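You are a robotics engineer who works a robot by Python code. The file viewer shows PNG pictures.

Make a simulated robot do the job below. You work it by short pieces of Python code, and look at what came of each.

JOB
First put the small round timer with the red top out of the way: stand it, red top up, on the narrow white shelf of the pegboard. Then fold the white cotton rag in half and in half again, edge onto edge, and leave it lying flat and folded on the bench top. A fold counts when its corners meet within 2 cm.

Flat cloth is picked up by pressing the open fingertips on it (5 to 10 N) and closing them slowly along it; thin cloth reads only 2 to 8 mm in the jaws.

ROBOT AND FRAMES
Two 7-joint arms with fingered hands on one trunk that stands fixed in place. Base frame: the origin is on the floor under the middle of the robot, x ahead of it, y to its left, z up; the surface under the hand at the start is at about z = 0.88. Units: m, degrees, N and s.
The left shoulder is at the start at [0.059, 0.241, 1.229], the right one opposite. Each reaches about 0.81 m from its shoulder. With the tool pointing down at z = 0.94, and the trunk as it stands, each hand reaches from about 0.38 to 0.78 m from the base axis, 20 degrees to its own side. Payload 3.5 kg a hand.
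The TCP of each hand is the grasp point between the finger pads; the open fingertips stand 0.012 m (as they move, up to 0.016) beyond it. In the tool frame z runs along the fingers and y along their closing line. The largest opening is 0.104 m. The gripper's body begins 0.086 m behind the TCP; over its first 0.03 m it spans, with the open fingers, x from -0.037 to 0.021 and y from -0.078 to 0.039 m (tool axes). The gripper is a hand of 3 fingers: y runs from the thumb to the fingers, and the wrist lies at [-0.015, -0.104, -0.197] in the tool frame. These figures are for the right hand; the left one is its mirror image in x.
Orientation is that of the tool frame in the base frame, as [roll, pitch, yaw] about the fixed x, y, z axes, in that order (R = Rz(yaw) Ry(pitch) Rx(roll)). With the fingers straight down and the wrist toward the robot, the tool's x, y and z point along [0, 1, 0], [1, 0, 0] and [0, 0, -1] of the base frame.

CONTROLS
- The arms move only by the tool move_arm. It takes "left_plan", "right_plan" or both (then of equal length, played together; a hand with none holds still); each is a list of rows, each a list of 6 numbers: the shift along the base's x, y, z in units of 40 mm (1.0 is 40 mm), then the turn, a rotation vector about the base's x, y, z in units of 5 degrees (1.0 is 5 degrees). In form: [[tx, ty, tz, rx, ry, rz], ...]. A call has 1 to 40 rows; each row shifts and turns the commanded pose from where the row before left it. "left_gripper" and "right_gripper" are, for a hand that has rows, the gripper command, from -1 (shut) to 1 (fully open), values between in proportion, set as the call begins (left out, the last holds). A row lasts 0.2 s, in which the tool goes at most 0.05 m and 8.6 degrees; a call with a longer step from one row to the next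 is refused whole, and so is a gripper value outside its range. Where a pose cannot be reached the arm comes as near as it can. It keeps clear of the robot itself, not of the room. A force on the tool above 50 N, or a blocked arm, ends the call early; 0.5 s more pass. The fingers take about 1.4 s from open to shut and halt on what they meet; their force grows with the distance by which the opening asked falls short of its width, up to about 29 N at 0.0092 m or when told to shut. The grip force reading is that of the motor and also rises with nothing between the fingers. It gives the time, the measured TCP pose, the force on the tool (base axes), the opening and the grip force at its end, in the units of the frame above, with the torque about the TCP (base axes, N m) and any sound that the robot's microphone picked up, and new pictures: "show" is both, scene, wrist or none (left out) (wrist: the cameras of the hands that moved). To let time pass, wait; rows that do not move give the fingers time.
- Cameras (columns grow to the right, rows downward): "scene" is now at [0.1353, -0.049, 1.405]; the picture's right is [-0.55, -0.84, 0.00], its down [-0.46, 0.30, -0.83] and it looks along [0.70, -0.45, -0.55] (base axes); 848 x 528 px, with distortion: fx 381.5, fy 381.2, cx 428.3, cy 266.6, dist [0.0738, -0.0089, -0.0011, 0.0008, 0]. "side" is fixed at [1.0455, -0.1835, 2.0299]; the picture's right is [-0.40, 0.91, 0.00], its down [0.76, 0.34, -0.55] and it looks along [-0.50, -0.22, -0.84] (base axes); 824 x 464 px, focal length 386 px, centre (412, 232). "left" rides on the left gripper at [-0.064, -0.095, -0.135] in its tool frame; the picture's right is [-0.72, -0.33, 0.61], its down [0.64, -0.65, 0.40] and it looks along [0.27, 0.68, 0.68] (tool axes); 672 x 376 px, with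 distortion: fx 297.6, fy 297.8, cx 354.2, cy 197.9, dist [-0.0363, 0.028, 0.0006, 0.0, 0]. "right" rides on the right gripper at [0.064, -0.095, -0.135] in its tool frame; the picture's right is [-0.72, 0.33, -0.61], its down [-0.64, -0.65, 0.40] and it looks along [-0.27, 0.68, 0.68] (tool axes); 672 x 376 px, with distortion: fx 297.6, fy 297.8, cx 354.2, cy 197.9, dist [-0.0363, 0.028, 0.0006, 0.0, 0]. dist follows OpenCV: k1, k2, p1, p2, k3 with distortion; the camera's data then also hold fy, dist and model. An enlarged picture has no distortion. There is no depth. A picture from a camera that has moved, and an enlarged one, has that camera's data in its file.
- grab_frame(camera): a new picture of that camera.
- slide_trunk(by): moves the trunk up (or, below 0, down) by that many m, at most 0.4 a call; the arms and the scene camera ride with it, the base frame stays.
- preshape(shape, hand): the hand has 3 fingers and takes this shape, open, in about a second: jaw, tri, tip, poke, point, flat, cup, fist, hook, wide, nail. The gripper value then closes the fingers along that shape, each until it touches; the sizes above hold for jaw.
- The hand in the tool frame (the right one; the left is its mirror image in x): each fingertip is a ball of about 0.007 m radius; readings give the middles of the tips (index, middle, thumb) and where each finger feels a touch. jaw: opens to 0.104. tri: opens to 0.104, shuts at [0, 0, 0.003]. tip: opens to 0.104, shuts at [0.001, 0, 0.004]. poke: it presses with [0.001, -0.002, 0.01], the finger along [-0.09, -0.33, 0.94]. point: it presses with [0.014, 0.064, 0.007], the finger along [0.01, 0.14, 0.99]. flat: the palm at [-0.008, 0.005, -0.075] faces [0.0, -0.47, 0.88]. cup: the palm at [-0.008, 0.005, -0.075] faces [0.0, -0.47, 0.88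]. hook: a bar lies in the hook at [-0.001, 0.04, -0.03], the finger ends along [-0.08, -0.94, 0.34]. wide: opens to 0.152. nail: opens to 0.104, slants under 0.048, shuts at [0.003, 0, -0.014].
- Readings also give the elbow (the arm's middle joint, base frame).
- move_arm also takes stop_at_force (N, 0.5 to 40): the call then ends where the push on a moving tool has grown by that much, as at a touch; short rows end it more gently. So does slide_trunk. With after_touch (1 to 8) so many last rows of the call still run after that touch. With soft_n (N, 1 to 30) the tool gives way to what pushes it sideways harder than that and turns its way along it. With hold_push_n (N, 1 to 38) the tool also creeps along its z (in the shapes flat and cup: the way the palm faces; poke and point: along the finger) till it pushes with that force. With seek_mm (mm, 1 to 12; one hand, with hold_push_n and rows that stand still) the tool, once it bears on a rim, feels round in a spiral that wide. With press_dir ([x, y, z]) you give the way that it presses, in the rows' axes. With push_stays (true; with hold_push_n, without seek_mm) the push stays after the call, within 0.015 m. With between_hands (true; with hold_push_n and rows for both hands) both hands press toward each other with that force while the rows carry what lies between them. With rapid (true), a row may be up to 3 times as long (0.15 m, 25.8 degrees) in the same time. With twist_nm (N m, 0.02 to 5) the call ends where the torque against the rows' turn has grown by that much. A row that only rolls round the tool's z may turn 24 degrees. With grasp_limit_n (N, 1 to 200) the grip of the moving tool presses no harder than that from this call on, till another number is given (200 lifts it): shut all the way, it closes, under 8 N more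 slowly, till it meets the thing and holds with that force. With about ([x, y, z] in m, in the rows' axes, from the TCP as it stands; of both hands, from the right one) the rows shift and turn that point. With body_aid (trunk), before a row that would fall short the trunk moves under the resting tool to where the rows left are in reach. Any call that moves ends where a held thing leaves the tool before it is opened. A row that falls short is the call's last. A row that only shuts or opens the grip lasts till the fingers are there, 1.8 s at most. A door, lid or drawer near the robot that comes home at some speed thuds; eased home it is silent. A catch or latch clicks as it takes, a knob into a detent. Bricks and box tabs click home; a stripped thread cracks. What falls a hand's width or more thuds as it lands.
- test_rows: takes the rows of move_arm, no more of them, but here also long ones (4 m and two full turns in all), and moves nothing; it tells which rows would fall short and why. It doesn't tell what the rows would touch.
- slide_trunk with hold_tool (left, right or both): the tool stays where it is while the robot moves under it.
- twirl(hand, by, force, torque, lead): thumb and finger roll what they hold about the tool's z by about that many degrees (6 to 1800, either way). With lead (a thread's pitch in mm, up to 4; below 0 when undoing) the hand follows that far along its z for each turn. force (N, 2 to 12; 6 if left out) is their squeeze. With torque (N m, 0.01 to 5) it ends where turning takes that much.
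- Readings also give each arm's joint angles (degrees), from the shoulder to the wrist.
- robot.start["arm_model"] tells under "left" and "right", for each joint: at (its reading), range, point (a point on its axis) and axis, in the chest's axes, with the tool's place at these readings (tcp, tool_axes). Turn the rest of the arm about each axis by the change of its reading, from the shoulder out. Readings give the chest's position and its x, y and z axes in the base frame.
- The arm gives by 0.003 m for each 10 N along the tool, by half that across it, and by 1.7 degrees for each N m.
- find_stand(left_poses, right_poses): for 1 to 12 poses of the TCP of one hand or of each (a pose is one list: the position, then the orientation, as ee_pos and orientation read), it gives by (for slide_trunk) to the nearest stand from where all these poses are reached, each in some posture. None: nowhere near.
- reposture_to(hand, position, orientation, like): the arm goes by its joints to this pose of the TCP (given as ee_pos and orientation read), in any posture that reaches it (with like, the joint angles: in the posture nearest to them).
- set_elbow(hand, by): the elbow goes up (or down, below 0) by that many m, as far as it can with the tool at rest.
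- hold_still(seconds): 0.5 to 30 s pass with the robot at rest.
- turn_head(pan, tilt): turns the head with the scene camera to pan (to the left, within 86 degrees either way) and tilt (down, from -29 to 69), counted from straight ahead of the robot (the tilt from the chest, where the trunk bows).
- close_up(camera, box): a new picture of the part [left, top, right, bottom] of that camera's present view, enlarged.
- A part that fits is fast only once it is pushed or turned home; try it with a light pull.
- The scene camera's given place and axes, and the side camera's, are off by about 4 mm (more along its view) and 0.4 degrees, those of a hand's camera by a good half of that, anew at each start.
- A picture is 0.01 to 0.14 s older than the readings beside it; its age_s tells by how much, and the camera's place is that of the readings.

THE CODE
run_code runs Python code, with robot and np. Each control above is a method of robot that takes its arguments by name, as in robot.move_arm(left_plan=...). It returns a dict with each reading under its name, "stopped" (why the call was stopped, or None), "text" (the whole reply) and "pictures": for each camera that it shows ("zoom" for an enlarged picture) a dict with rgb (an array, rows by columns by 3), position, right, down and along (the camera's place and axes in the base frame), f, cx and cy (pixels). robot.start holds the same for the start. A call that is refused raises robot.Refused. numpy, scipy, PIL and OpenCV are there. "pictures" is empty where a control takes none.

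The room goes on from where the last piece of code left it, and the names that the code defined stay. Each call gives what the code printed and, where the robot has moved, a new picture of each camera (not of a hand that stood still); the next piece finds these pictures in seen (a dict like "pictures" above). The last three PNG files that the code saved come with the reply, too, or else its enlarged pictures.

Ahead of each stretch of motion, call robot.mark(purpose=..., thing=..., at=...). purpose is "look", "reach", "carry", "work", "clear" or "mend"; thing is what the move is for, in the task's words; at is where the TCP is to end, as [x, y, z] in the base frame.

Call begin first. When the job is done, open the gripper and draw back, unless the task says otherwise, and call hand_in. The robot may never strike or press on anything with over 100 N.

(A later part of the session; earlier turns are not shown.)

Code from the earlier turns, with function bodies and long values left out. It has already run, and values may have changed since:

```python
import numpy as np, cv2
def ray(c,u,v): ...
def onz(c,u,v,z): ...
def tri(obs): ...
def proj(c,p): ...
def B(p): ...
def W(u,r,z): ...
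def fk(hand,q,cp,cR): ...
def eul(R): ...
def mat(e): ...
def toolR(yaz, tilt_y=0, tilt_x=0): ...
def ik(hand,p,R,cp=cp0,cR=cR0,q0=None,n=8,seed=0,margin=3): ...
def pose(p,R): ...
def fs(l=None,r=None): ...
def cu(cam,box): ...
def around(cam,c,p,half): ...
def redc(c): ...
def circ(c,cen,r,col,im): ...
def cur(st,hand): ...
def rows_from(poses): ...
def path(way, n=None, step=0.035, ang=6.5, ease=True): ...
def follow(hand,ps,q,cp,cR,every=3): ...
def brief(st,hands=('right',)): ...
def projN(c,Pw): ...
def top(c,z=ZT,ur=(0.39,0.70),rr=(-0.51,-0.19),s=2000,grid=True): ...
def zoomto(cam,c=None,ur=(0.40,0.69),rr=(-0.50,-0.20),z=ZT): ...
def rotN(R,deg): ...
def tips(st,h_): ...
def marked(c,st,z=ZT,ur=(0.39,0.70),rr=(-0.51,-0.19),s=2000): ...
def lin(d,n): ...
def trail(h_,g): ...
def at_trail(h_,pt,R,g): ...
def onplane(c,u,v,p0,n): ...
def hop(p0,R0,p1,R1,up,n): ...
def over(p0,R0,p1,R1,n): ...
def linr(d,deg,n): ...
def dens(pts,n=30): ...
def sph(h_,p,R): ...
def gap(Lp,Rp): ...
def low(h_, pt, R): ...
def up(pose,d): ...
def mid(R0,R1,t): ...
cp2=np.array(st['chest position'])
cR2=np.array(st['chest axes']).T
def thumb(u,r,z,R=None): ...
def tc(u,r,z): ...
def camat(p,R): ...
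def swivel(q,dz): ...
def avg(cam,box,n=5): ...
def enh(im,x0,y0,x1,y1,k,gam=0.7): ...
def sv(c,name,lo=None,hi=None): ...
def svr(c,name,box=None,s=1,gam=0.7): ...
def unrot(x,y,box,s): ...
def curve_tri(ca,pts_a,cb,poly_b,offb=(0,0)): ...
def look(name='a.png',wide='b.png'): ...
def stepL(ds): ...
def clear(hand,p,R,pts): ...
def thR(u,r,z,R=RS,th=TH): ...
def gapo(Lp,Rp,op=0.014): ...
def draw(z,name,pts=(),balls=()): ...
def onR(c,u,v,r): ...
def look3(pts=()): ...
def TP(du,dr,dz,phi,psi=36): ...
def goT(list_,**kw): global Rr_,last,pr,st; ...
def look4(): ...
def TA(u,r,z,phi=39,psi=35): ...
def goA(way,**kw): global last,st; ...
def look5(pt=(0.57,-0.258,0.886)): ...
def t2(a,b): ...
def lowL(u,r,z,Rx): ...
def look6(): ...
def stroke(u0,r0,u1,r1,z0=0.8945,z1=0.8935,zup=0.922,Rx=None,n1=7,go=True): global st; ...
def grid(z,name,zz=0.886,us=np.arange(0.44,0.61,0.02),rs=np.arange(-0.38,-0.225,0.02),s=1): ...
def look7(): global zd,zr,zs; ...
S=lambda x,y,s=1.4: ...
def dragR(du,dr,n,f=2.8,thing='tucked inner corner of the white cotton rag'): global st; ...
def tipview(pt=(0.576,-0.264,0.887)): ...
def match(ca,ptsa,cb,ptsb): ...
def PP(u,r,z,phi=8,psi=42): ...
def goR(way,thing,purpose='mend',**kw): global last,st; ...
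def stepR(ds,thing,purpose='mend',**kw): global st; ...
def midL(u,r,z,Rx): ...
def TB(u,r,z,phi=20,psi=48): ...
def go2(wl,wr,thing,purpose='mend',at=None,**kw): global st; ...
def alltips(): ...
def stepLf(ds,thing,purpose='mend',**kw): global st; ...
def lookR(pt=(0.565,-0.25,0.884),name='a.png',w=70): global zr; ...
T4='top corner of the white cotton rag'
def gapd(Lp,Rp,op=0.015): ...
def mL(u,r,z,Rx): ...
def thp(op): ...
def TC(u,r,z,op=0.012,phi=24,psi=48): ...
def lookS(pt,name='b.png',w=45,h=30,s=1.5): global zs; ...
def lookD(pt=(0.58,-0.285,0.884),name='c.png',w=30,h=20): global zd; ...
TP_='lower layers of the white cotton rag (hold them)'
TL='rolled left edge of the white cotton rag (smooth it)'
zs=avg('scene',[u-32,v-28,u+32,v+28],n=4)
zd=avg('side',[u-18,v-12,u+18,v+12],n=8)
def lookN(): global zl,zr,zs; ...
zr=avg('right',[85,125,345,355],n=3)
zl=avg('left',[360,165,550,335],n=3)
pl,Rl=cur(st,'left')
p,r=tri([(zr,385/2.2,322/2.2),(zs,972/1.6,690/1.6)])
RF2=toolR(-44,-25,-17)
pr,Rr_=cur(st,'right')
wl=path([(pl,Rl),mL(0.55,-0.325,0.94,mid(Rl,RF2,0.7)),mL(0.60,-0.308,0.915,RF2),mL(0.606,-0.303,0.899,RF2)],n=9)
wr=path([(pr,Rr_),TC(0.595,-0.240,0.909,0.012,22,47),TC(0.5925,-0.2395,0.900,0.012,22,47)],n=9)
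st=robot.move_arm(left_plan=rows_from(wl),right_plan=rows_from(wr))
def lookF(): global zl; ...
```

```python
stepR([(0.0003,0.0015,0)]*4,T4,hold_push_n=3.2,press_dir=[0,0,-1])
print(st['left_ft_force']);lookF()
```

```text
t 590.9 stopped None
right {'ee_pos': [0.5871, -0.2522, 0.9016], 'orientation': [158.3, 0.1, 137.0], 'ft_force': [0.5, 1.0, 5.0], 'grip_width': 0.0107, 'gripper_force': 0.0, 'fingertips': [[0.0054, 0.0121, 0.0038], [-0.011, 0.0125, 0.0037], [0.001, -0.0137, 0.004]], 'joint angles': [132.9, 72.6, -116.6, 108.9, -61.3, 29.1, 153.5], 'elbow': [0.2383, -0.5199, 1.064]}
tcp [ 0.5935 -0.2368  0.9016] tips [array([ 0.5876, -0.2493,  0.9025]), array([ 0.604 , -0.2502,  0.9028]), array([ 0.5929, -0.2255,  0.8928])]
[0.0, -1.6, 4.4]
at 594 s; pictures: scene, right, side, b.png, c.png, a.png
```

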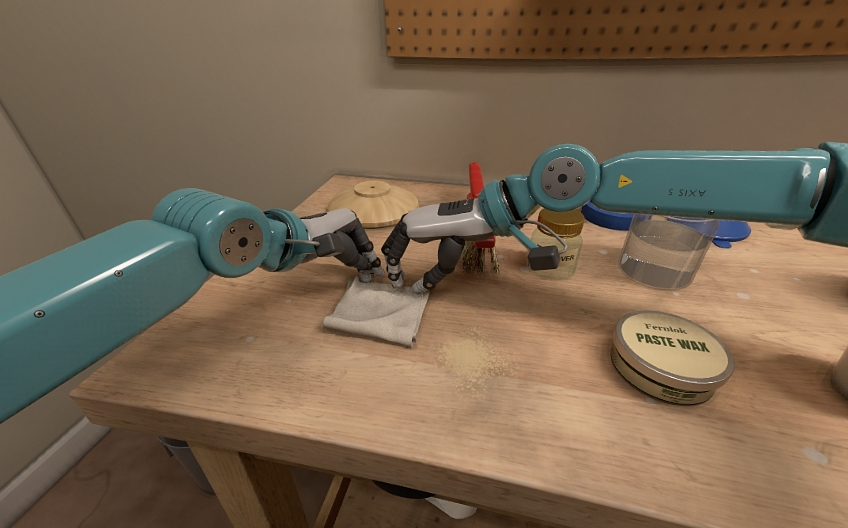

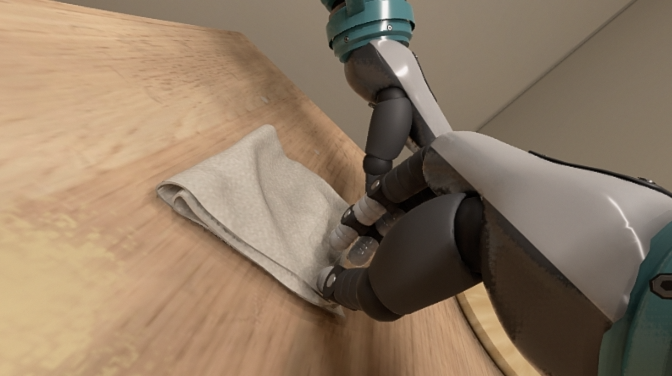

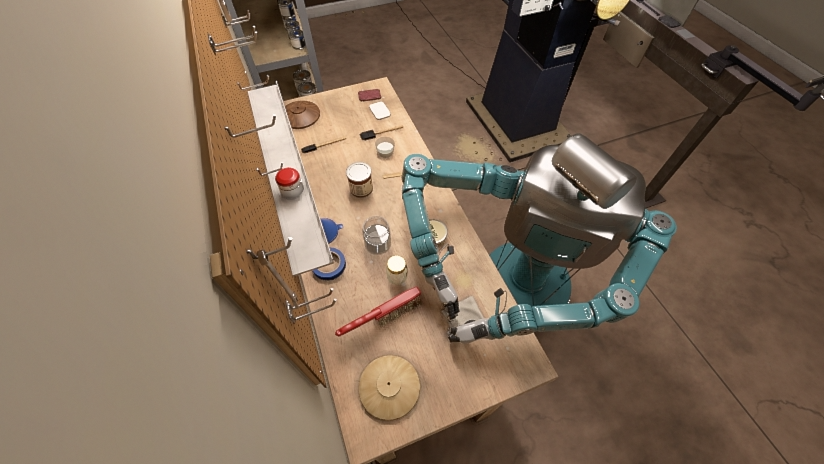

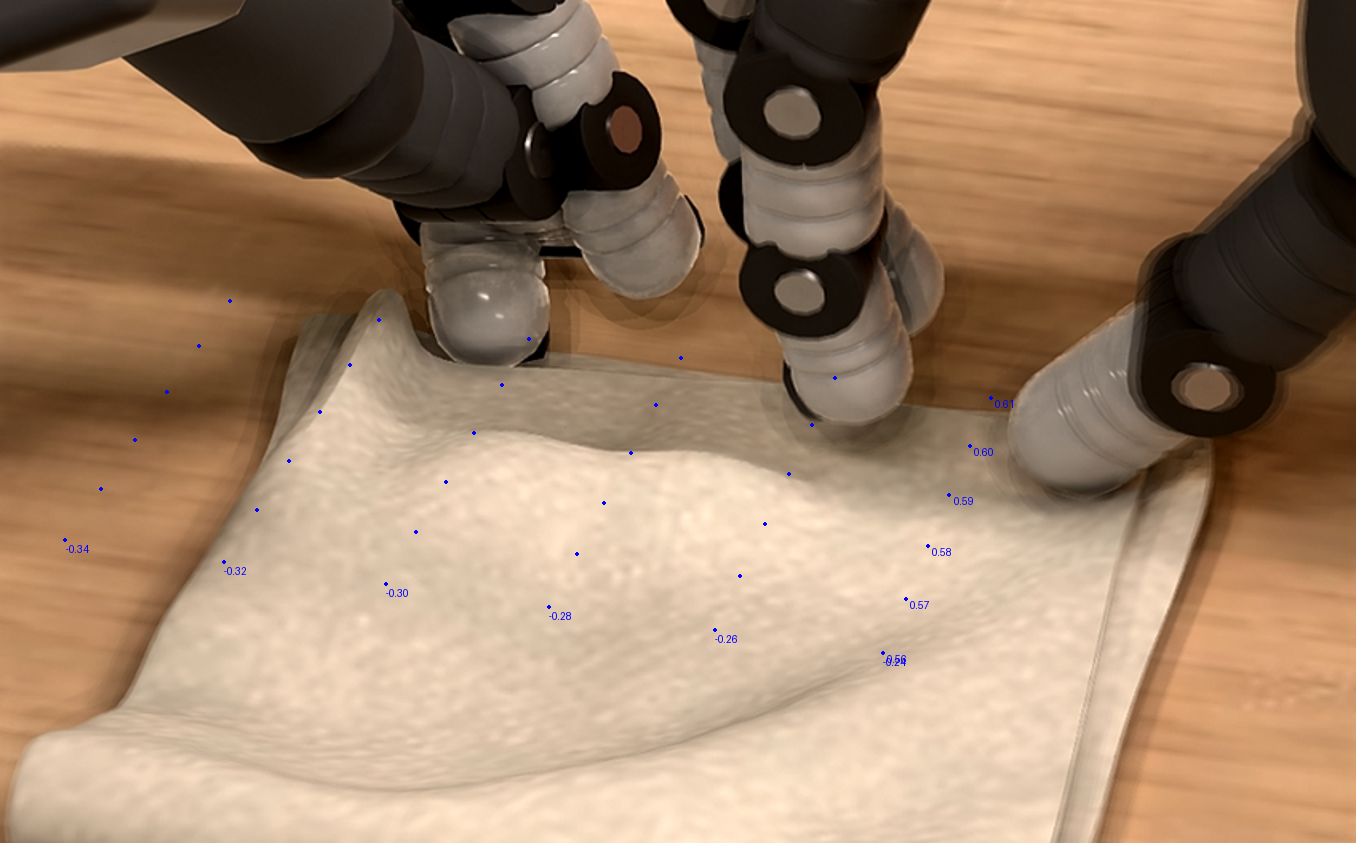

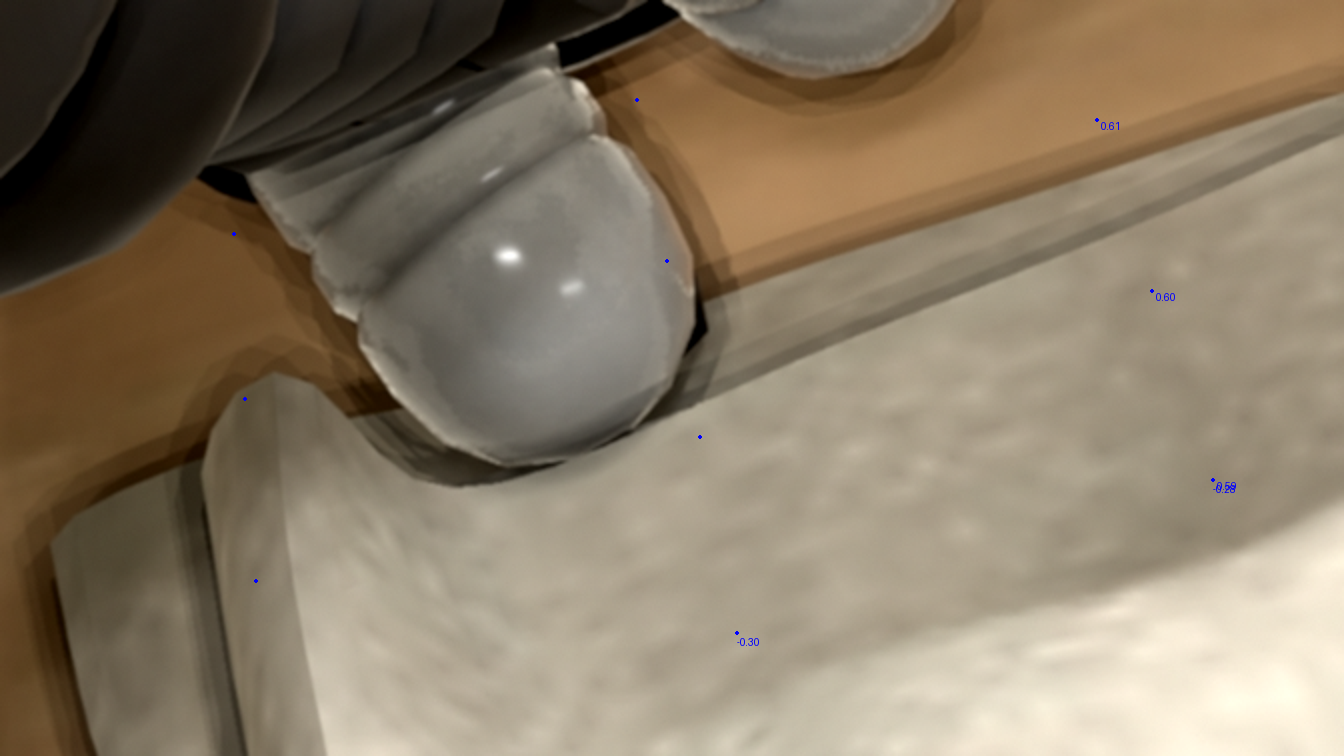

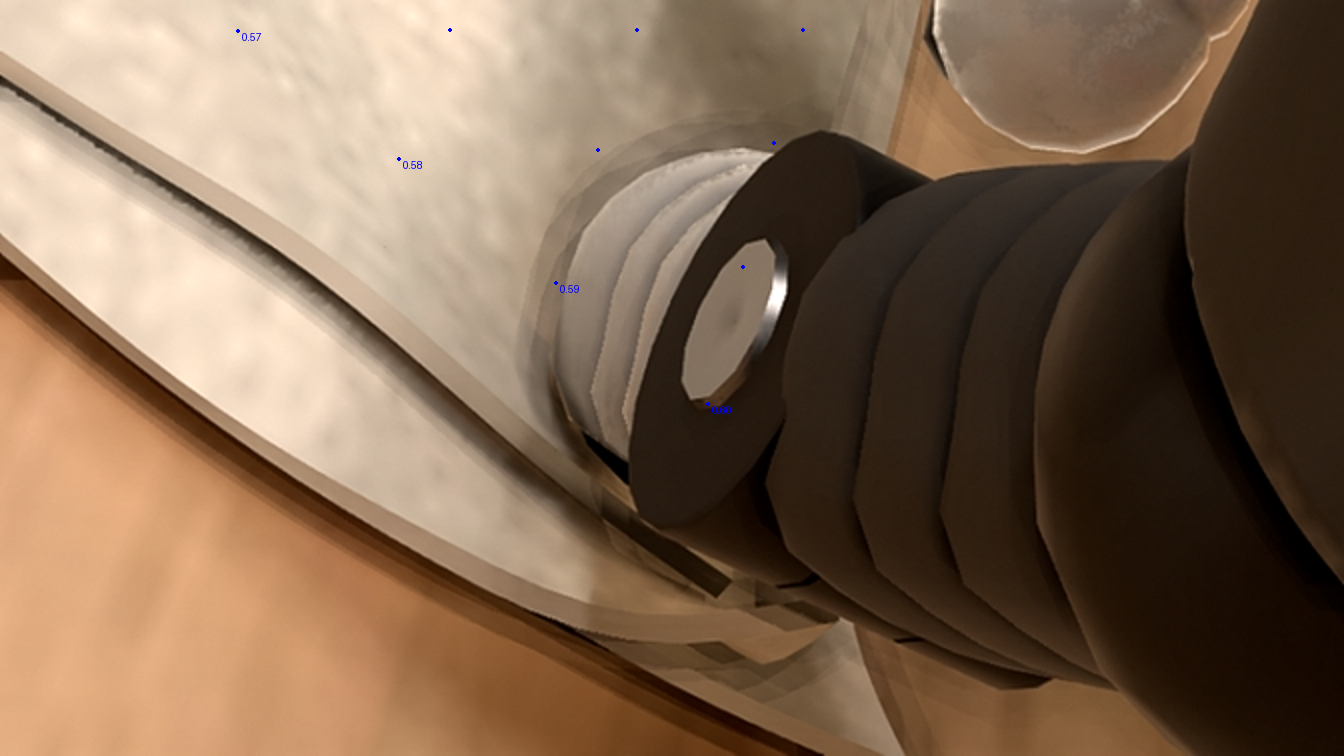

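```python
stepR([(0,0,0)]*2,T4,hold_push_n=4.5,press_dir=[0,0,-1],push_stays=True)
pl,Rl=cur(st,'left');print(gapd((pl+W(-0.013,0.0,0.004),Rl),cur(st,'right'),0.009))
stepLf([(0.001,0.001,0.005),(0,0,0.005),(-0.006,0,0.002),(-0.006,0,0),(-0.002,0,-0.003),(0,0,-0.003),(0,0,-0.002)],TL)
stepLf([(0,0,0)]*2+[(0.0001,-0.003,0)]*6+[(0,0,0)]*4,TL,hold_push_n=3,press_dir=[0,0,-1])
print(st['right_ft_force']);lookF()
```

```text
t 595.2 stopped None
right {'ee_pos': [0.5873, -0.2541, 0.9012], 'orientation': [158.4, 0.0, 137.0], 'ft_force': [0.3, 0.7, 4.1], 'mean force': [-0.05, 0.61, 4.26], 'grip_width': 0.0116, 'gripper_force': 0.1, 'fingertips': [[0.0054, 0.0121, 0.0038], [-0.011, 0.0125, 0.0037], [-0.0004, -0.0141, 0.0025]], 'joint angles': [132.9, 72.6, -116.7, 108.9, -61.4, 29.2, 153.5], 'elbow': [0.2383, -0.5199, 1.064]}
tcp [ 0.595  -0.2356  0.9012] tips [array([ 0.5891, -0.2481,  0.9021]), array([ 0.6055, -0.249 ,  0.9024]), array([ 0.5958, -0.2234,  0.8937])]
(0.0187, (1, 7))
t 597.8 stopped None
left {'ee_pos': [0.6325, -0.2178, 0.8964], 'orientation': [163.4, 24.6, 46.3], 'ft_force': [0.0, 0.1, 1.8], 'grip_width': 0.0, 'gripper_force': 8.1, 'fingertips': [[-0.0063, 0.0016, 0.0041], [0.0103, -0.0073, -0.0008], [0.0028, 0.0075, -0.0009]], 'joint angles': [107.4, -5.0, -87.7, 59.1, 83.4, -34.5, 35.6], 'elbow': [0.4258, 0.1848, 1.0265]}
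left [array([ 0.6041, -0.2861,  0.8959]), array([ 0.5938, -0.3019,  0.8909]), array([ 0.6081, -0.2972,  0.898 ])]
right [array([ 0.5884, -0.2489,  0.9005]), array([ 0.6048, -0.2498,  0.9008]), array([ 0.5951, -0.2249,  0.8933])]
t 600.4 stopped None
left {'ee_pos': [0.6448, -0.2063, 0.8958], 'orientation': [163.2, 24.8, 46.1], 'ft_force': [-1.5, -1.1, 3.2], 'mean force': [-1.17, -0.68, 2.73], 'grip_width': 0.0, 'gripper_force': 8.2, 'fingertips': [[-0.0063, 0.0016, 0.0041], [0.0103, -0.0073, -0.0008], [0.0028, 0.0075, -0.0009]], 'joint angles': [106.2, -4.3, -85.7, 56.8, 86.3, -35.1, 29.8], 'elbow': [0.4262, 0.1908, 1.0209]}
left [array([ 0.6047, -0.3029,  0.8953]), array([ 0.5944, -0.3187,  0.8903]), array([ 0.6087, -0.314 ,  0.8974])]
right [array([ 0.5887, -0.2492,  0.9006]), array([ 0.6051, -0.2501,  0.9009]), array([ 0.596 , -0.2256,  0.8923])]
[0.6, 1.7, 4.1]
at 604 s; pictures: scene, left, side, b.png, c.png, a.png
```

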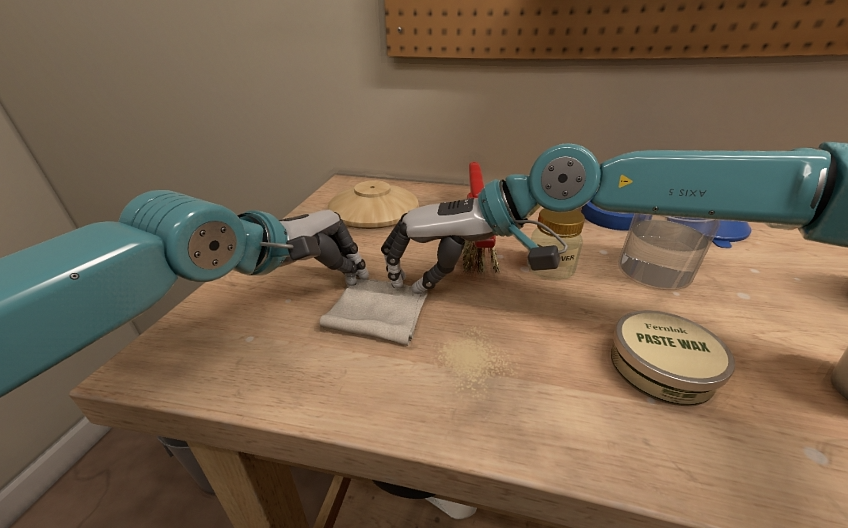

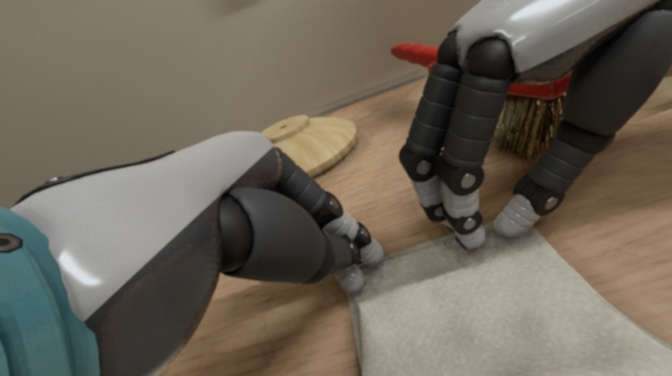

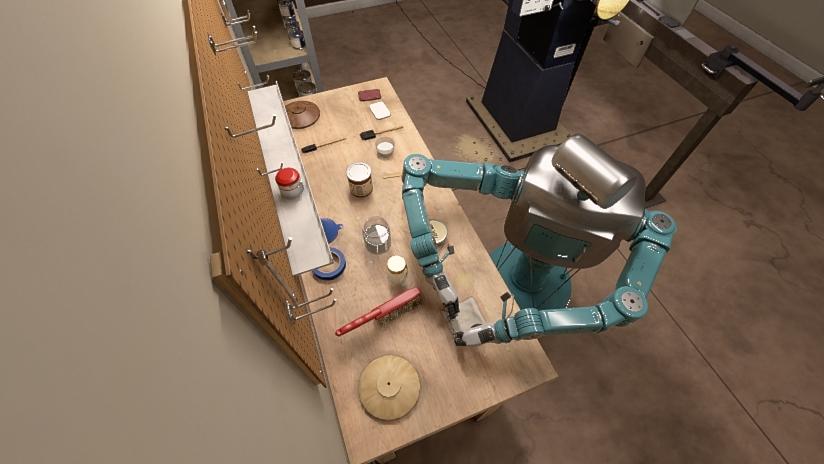

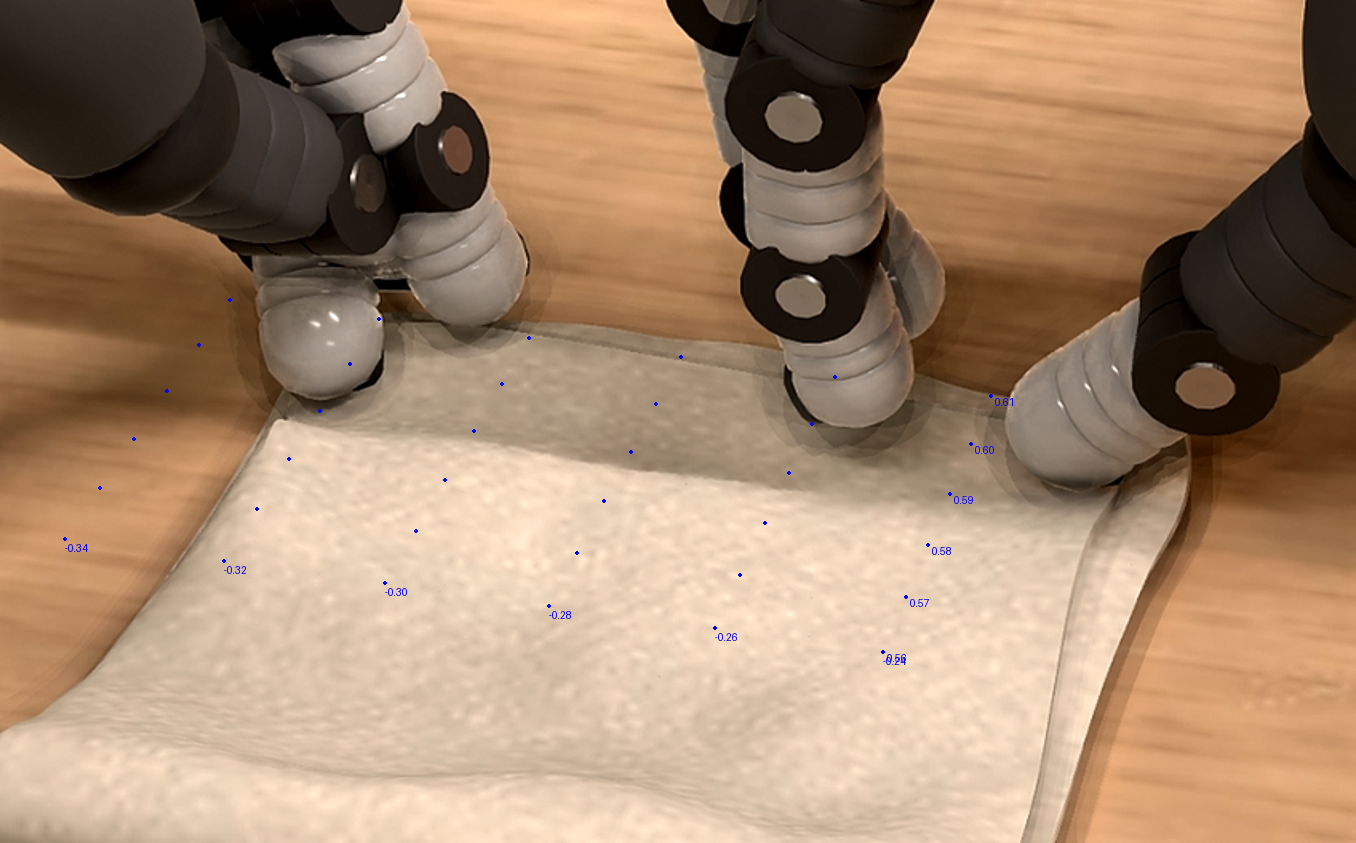

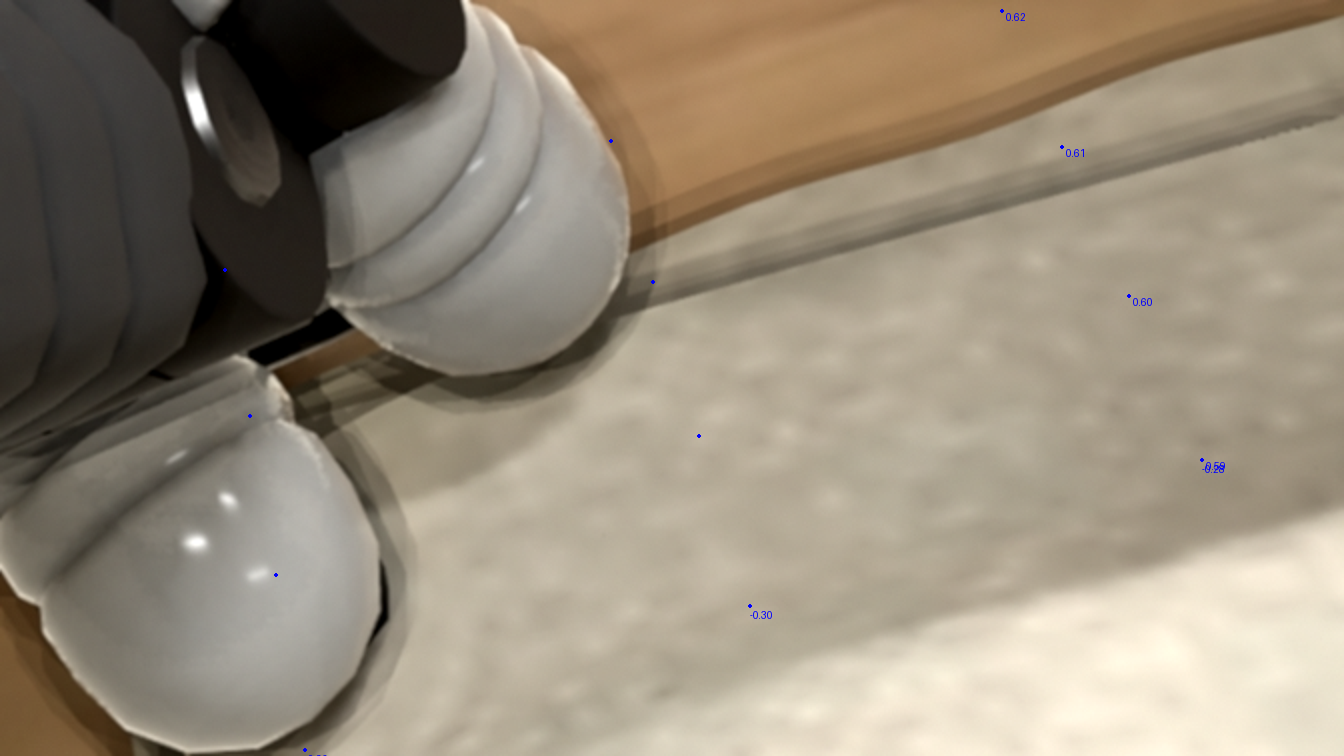

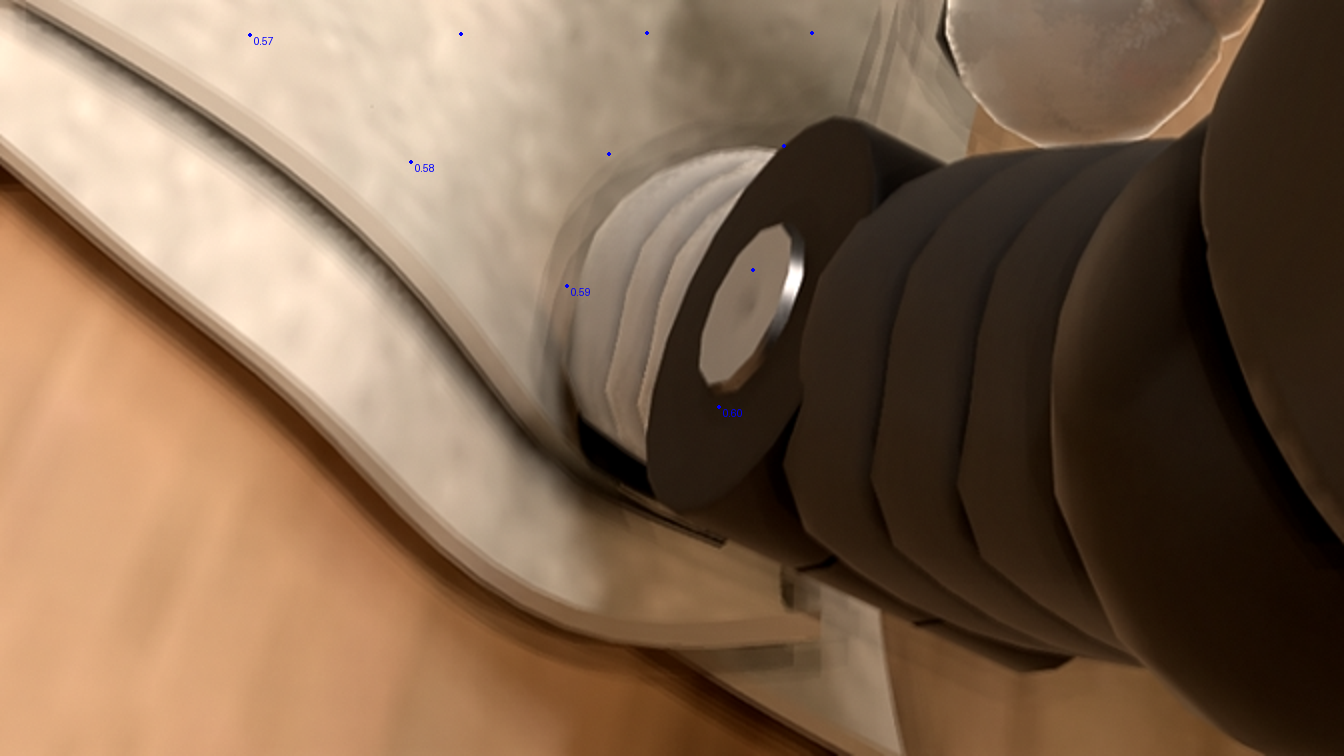

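```python
pl,Rl=cur(st,'left');pr,Rr_=cur(st,'right')
wl=path([(pl,Rl),(pl+W(0,0.001,0.012),Rl),mL(0.55,-0.345,0.945,Rl),mL(0.50,-0.355,0.965,toolR(-44,-12,-12))],n=10)
wr=path([(pr,Rr_),(pr+W(0,0,0.012),Rr_),TC(0.603,-0.236,0.924,0.012,22,46)],n=8);wr=[wr[0]]*2+wr
print([gapd(a,b,0.009)[0] for a,b in zip(wl,wr)])
o=follow('right',wr,st['right_joint angles'],cp2,cR2,every=5);print(clear('right',*wr[-1],o[-1][1]))
robot.mark(purpose='clear',thing='white cotton rag',at=[float(x) for x in wr[-1][0]])
st=robot.move_arm(left_plan=rows_from(wl),right_plan=rows_from(wr));brief(st,('left','right'));alltips()
z1,z2,z3=look5((0.601,-0.216,0.885))
```

```text
[0.0334, 0.0295, 0.0273, 0.034, 0.0433, 0.0544, 0.0626, 0.0675, 0.0728, 0.0775, 0.0802]
0 0.0 [ 134.   73. -116.  109.  -62.   30.  154.] elb [ 0.237 -0.521  1.061] wr [ 0.483 -0.387  1.044]
5 0.0 [ 135.   73. -116.  109.  -62.   31.  155.] elb [ 0.237 -0.521  1.065] wr [ 0.483 -0.387  1.057]
10 0.0 [ 136.   70. -115.  106.  -61.   33.  157.] elb [ 0.246 -0.516  1.073] wr [ 0.493 -0.385  1.076]
{'brush': np.float64(0.04), 'brush2': np.float64(0.066), 'jar': np.float64(0.064), 'wax': np.float64(0.106), 'cup': np.float64(0.072), 'glass': np.float64(0.076), 'bench': np.float64(0.046)}
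t 606.8 stopped None
left {'ee_pos': [0.6044, -0.1133, 0.9674], 'orientation': [167.9, 12.2, 46.2], 'ft_force': [0.5, -0.5, 0.4], 'grip_width': 0.0, 'gripper_force': 8.1, 'fingertips': [[-0.0063, 0.0016, 0.0041], [0.0107, -0.0081, -0.0019], [0.0019, 0.0083, -0.002]], 'joint angles': [119.9, 12.0, -87.0, 82.8, 83.4, -49.5, 39.3], 'elbow': [0.4258, 0.2717, 1.0899]}
right {'ee_pos': [0.602, -0.2534, 0.9317], 'orientation': [157.9, -0.1, 135.9], 'ft_force': [0.5, -0.1, -0.5], 'grip_width': 0.0134, 'gripper_force': 0.0, 'fingertips': [[0.0054, 0.0121, 0.0038], [-0.011, 0.0125, 0.0037], [0.0003, -0.0152, 0.003]], 'joint angles': [135.2, 70.5, -114.3, 105.9, -60.6, 32.4, 156.2], 'elbow': [0.2436, -0.5167, 1.0738]}
left [array([ 0.5101, -0.3404,  0.9651]), array([ 0.499 , -0.3576,  0.9653]), array([ 0.5151, -0.3501,  0.9706])]
right [array([ 0.5993, -0.2591,  0.9327]), array([ 0.6157, -0.2596,  0.933 ]), array([ 0.6047, -0.2335,  0.9232])]
at 610 s; pictures: scene, right, left, side, a.png, b.png, c.png
```

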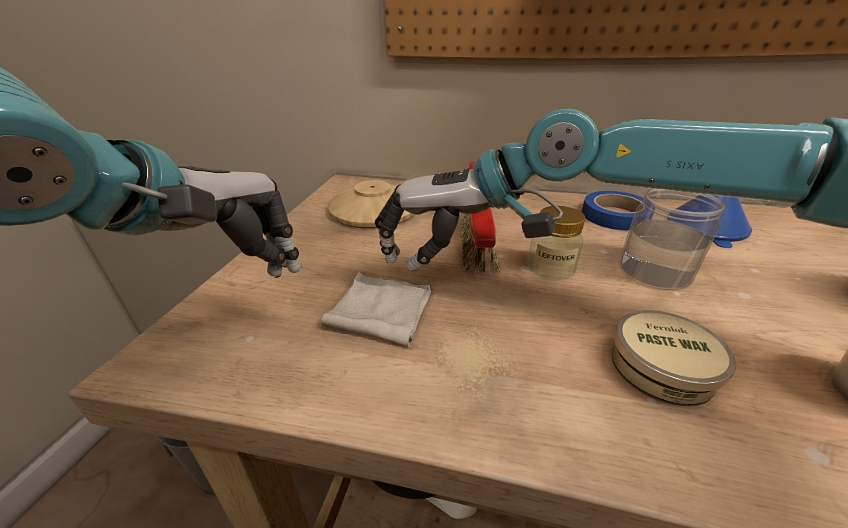

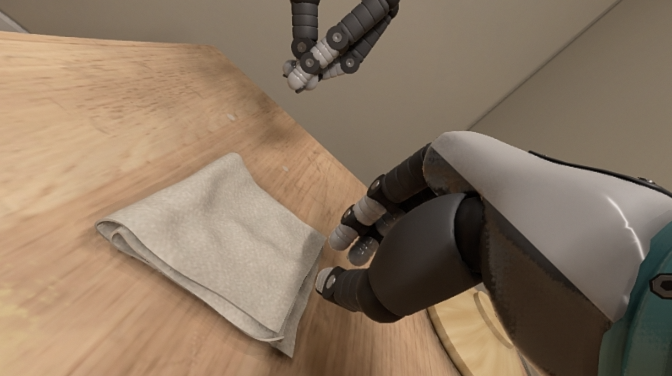

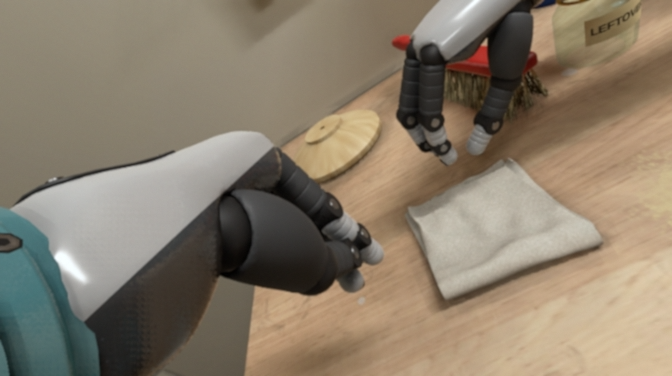

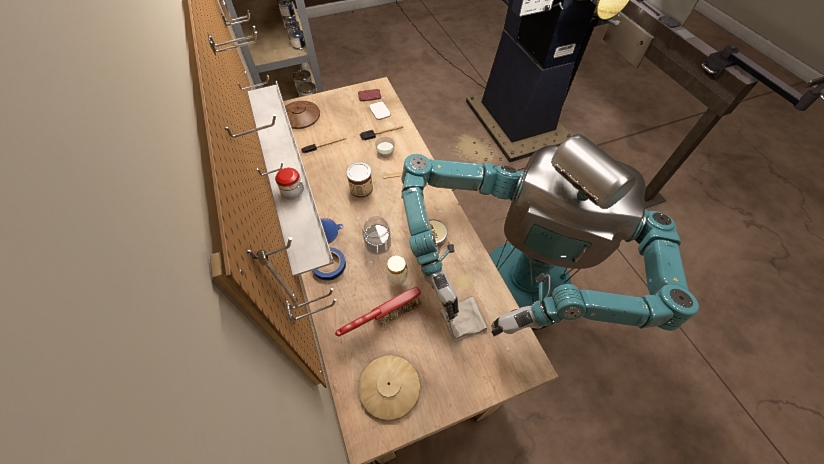

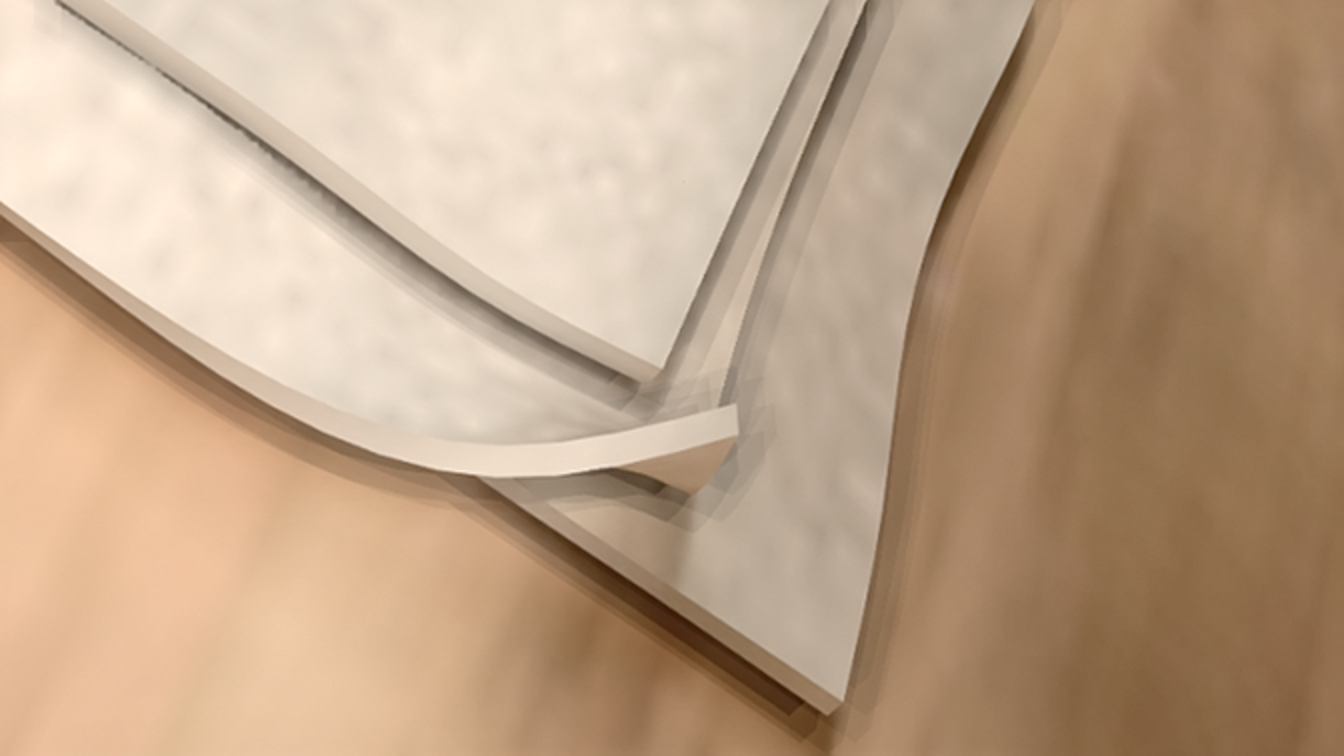

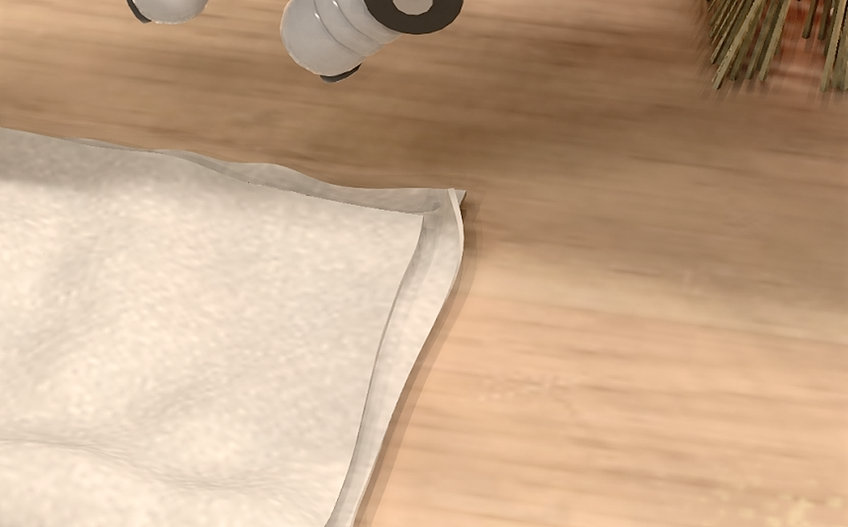

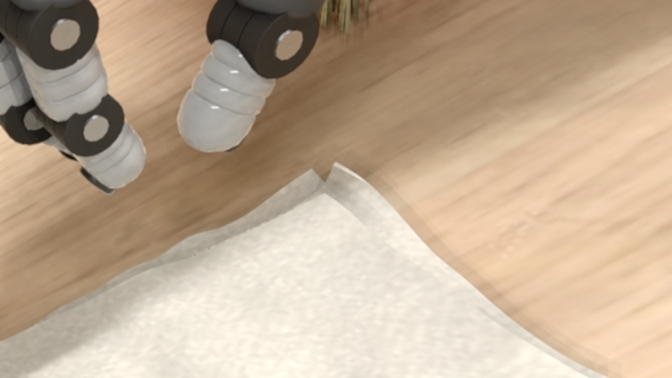

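```python
P2={2:tri([(z1,838/2,707/2),(z2,466,191)]),3:tri([(z1,738/2,420/2),(z2,452,189)]),4:tri([(z1,660/2,378/2),(z2,423,217)])}
P3={2:tri([(z1,838/2,707/2),(z2,466,191),(z3,312,170)]),3:tri([(z1,738/2,420/2),(z2,452,189),(z3,334,163)]),4:tri([(z1,660/2,378/2),(z2,423,217),(z3,325,194)])}
for Pp in (P2,P3):
    for k in Pp: print(k,B(Pp[k][0]),Pp[k][1])
    print([(a,b,round(np.linalg.norm(Pp[a][0]-Pp[b][0])*1000,1)) for a,b in [(2,3),(2,4),(3,4)]])
pt=W(0.607,-0.318,0.886)
c=robot.grab_frame(camera='left')['pictures']['left'];u,v=proj(c,pt);zl=avg('left',[u-40,v-22,u+40,v+22],n=4);grid(zl,'a.png',us=[0.59,0.6,0.61,0.62],rs=[-0.33,-0.32,-0.31],zz=0.8825,s=2)
c=robot.grab_frame(camera='scene')['pictures']['scene'];u,v=proj(c,pt);zs=avg('scene',[u-24,v-15,u+24,v+15],n=4);grid(zs,'b.png',us=[0.59,0.6,0.61,0.62],rs=[-0.33,-0.32,-0.31],zz=0.8825,s=1.4)
lookD((0.59,-0.275,0.884),w=28,h=26)
```

```text
2 [ 0.6147 -0.2108  0.8829] [0.0012, 0.0012]
3 [ 0.601  -0.2107  0.8934] [0.001, 0.001]
4 [ 0.6003 -0.2158  0.8867] [0.0011, 0.0011]
[(2, 3, np.float64(17.2)), (2, 4, np.float64(15.7)), (3, 4, np.float64(8.4))]
2 [ 0.6169 -0.2125  0.8805] [0.0017, 0.0015, 0.001]
3 [ 0.6031 -0.2124  0.8913] [0.0017, 0.0013, 0.0012]
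4 [ 0.6019 -0.2172  0.8849] [0.0017, 0.0012, 0.001]
[(2, 3, np.float64(17.5)), (2, 4, np.float64(16.3)), (3, 4, np.float64(8.1))]
at 615 s; pictures: a.png, b.png, c.png
```

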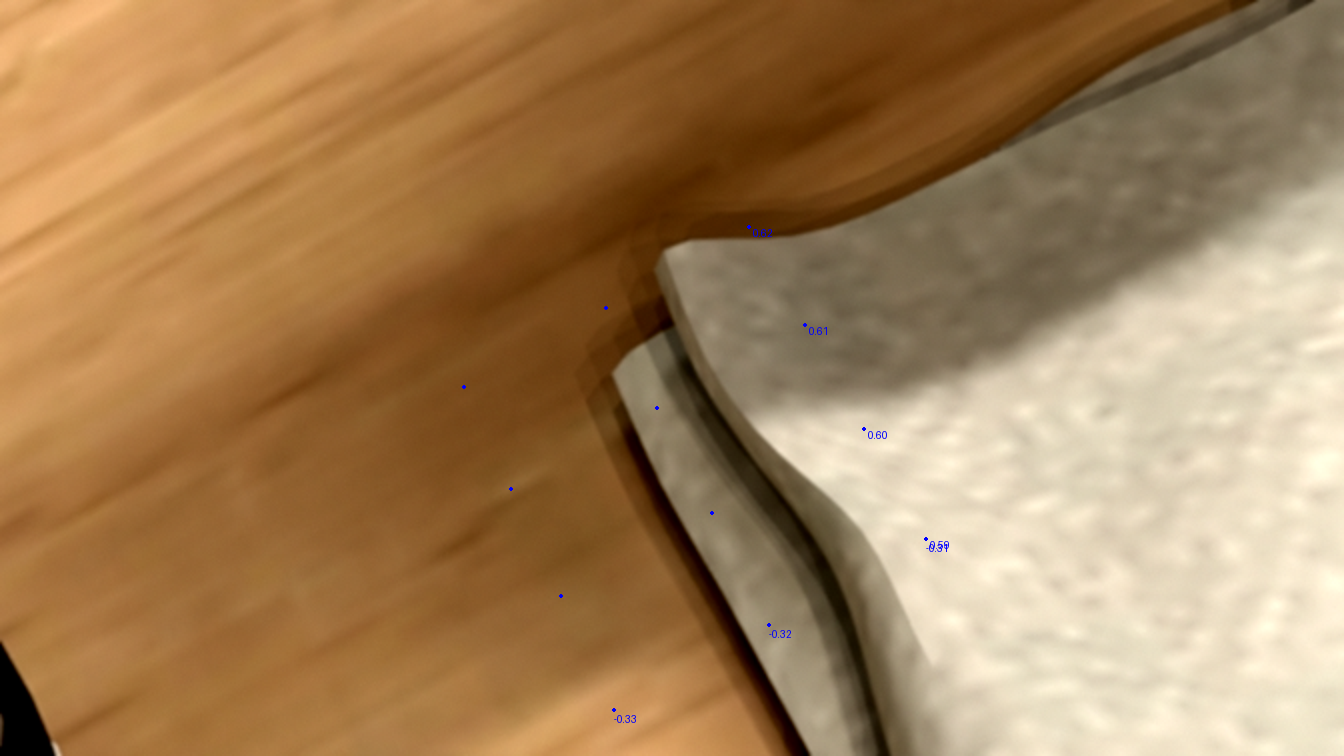

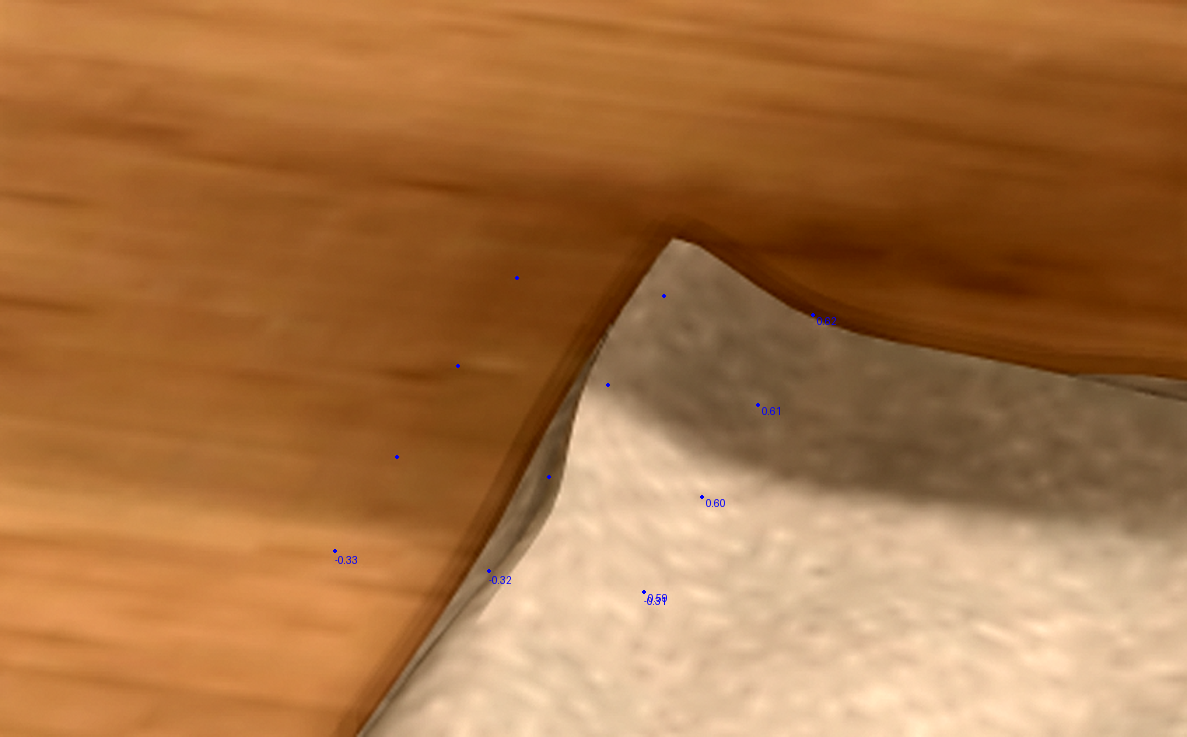

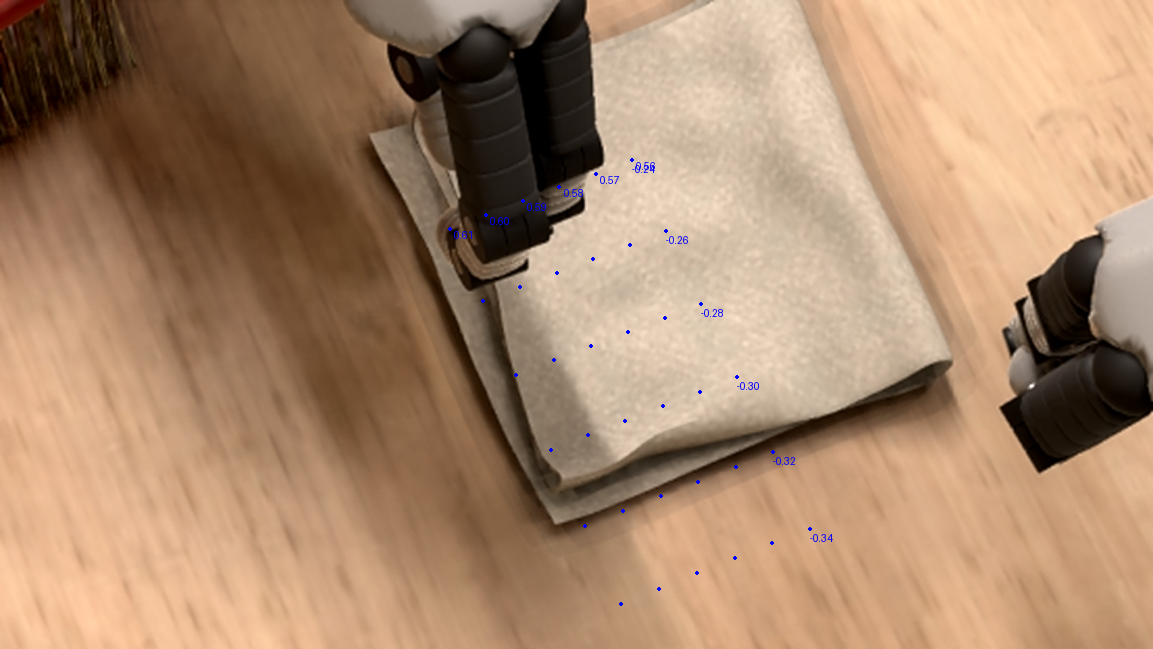

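```python
a,r=tri([(zl,663/2,255/2),(zs,674/1.4,240/1.4),(zd,560/1.4,483/1.4)]);print('topL',B(a),r)
b,r=tri([(zl,613/2,372/2),(zd,555/1.4,522/1.4)]);print('lowL',B(b),r)
a2,r=tri([(zl,663/2,255/2),(zd,560/1.4,483/1.4)]);print('topL2',B(a2),r,round(np.linalg.norm(a2-b)*1000,1),round(np.linalg.norm(a-b)*1000,1))
pl,Rl=cur(st,'left');pr,Rr_=cur(st,'right')
wl=path([(pl,Rl),(pl+W(-0.03,-0.02,0.04),Rl),(pl+W(-0.07,-0.05,0.07),Rl)],n=9)
wr=path([(pr,Rr_),(pr+W(-0.01,0.0,0.06),Rr_),(pr+W(-0.05,0.04,0.12),toolR(50,0,-22))],n=9)
print([gapd(a,b,0.05)[0] for a,b in zip(wl,wr)])
o=follow('right',wr,st['right_joint angles'],cp2,cR2,every=3);print([min(clear('right',*w,x[1]).items(),key=lambda t:t[1]) for w,x in zip(wr,o)])
o=follow('left',wl,st['left_joint angles'],cp2,cR2,every=3)
print(robot.test_rows(left_plan=rows_from(wl),right_plan=rows_from(wr))['text'])
```

```text
topL [ 0.6124 -0.3137  0.8924] [0.0018, 0.0016, 0.0031]
lowL [ 0.6159 -0.319   0.8824] [0.0026, 0.0026]
topL2 [ 0.6128 -0.3128  0.8913] [0.0023, 0.0023] 11.2 11.8
[0.065, 0.0664, 0.0702, 0.0757, 0.0835, 0.0928, 0.104, 0.1177, 0.1307, 0.1379]
0 0.0 [ 136.   71. -114.  106.  -61.   33.  156.] elb [ 0.246 -0.516  1.072] wr [ 0.494 -0.387  1.075]
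3 0.0 [ 141.   69. -112.  105.  -61.   38.  161.] elb [ 0.246 -0.513  1.086] wr [ 0.49  -0.381  1.119]
6 0.0 [ 146.   70. -109.  105.  -58.   46.  162.] elb [ 0.236 -0.515  1.096] wr [ 0.473 -0.383  1.167]
9 0.0 [ 151.   74. -107.  109.  -56.   52.  164.] elb [ 0.217 -0.522  1.094] wr [ 0.44  -0.387  1.195]
[('brush', np.float64(0.038)), ('brush', np.float64(0.045)), ('brush', np.float64(0.056)), ('brush', np.float64(0.071)), ('brush', np.float64(0.084)), ('cup', np.float64(0.093)), ('cup', np.float64(0.094)), ('cup', np.float64(0.094)), ('cup', np.float64(0.093)), ('cup', np.float64(0.092))]
0 0.0 [120.  12. -87.  83.  84. -50.  39.] elb [0.423 0.276 1.09 ] wr [0.536 0.023 1.131]
3 0.0 [123.  15. -85.  85.  87. -52.  37.] elb [0.418 0.293 1.102] wr [0.532 0.043 1.158]
6 0.0 [125.  21. -82.  88.  91. -56.  35.] elb [0.409 0.321 1.112] wr [0.526 0.078 1.186]
9 0.0 [126.  25. -81.  90.  94. -58.  32.] elb [0.4   0.344 1.115] wr [0.522 0.108 1.201]
every row is in reach
left fingertips at the last pose, as now bent (base frame): [[0.585, -0.034, 1.036], [0.59, -0.016, 1.036], [0.596, -0.032, 1.041]]
right fingertips at the last pose, as now bent (base frame): [[0.541, -0.231, 1.051], [0.555, -0.242, 1.051], [0.529, -0.255, 1.042]]
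at 617 s; pictures: scene, side
```

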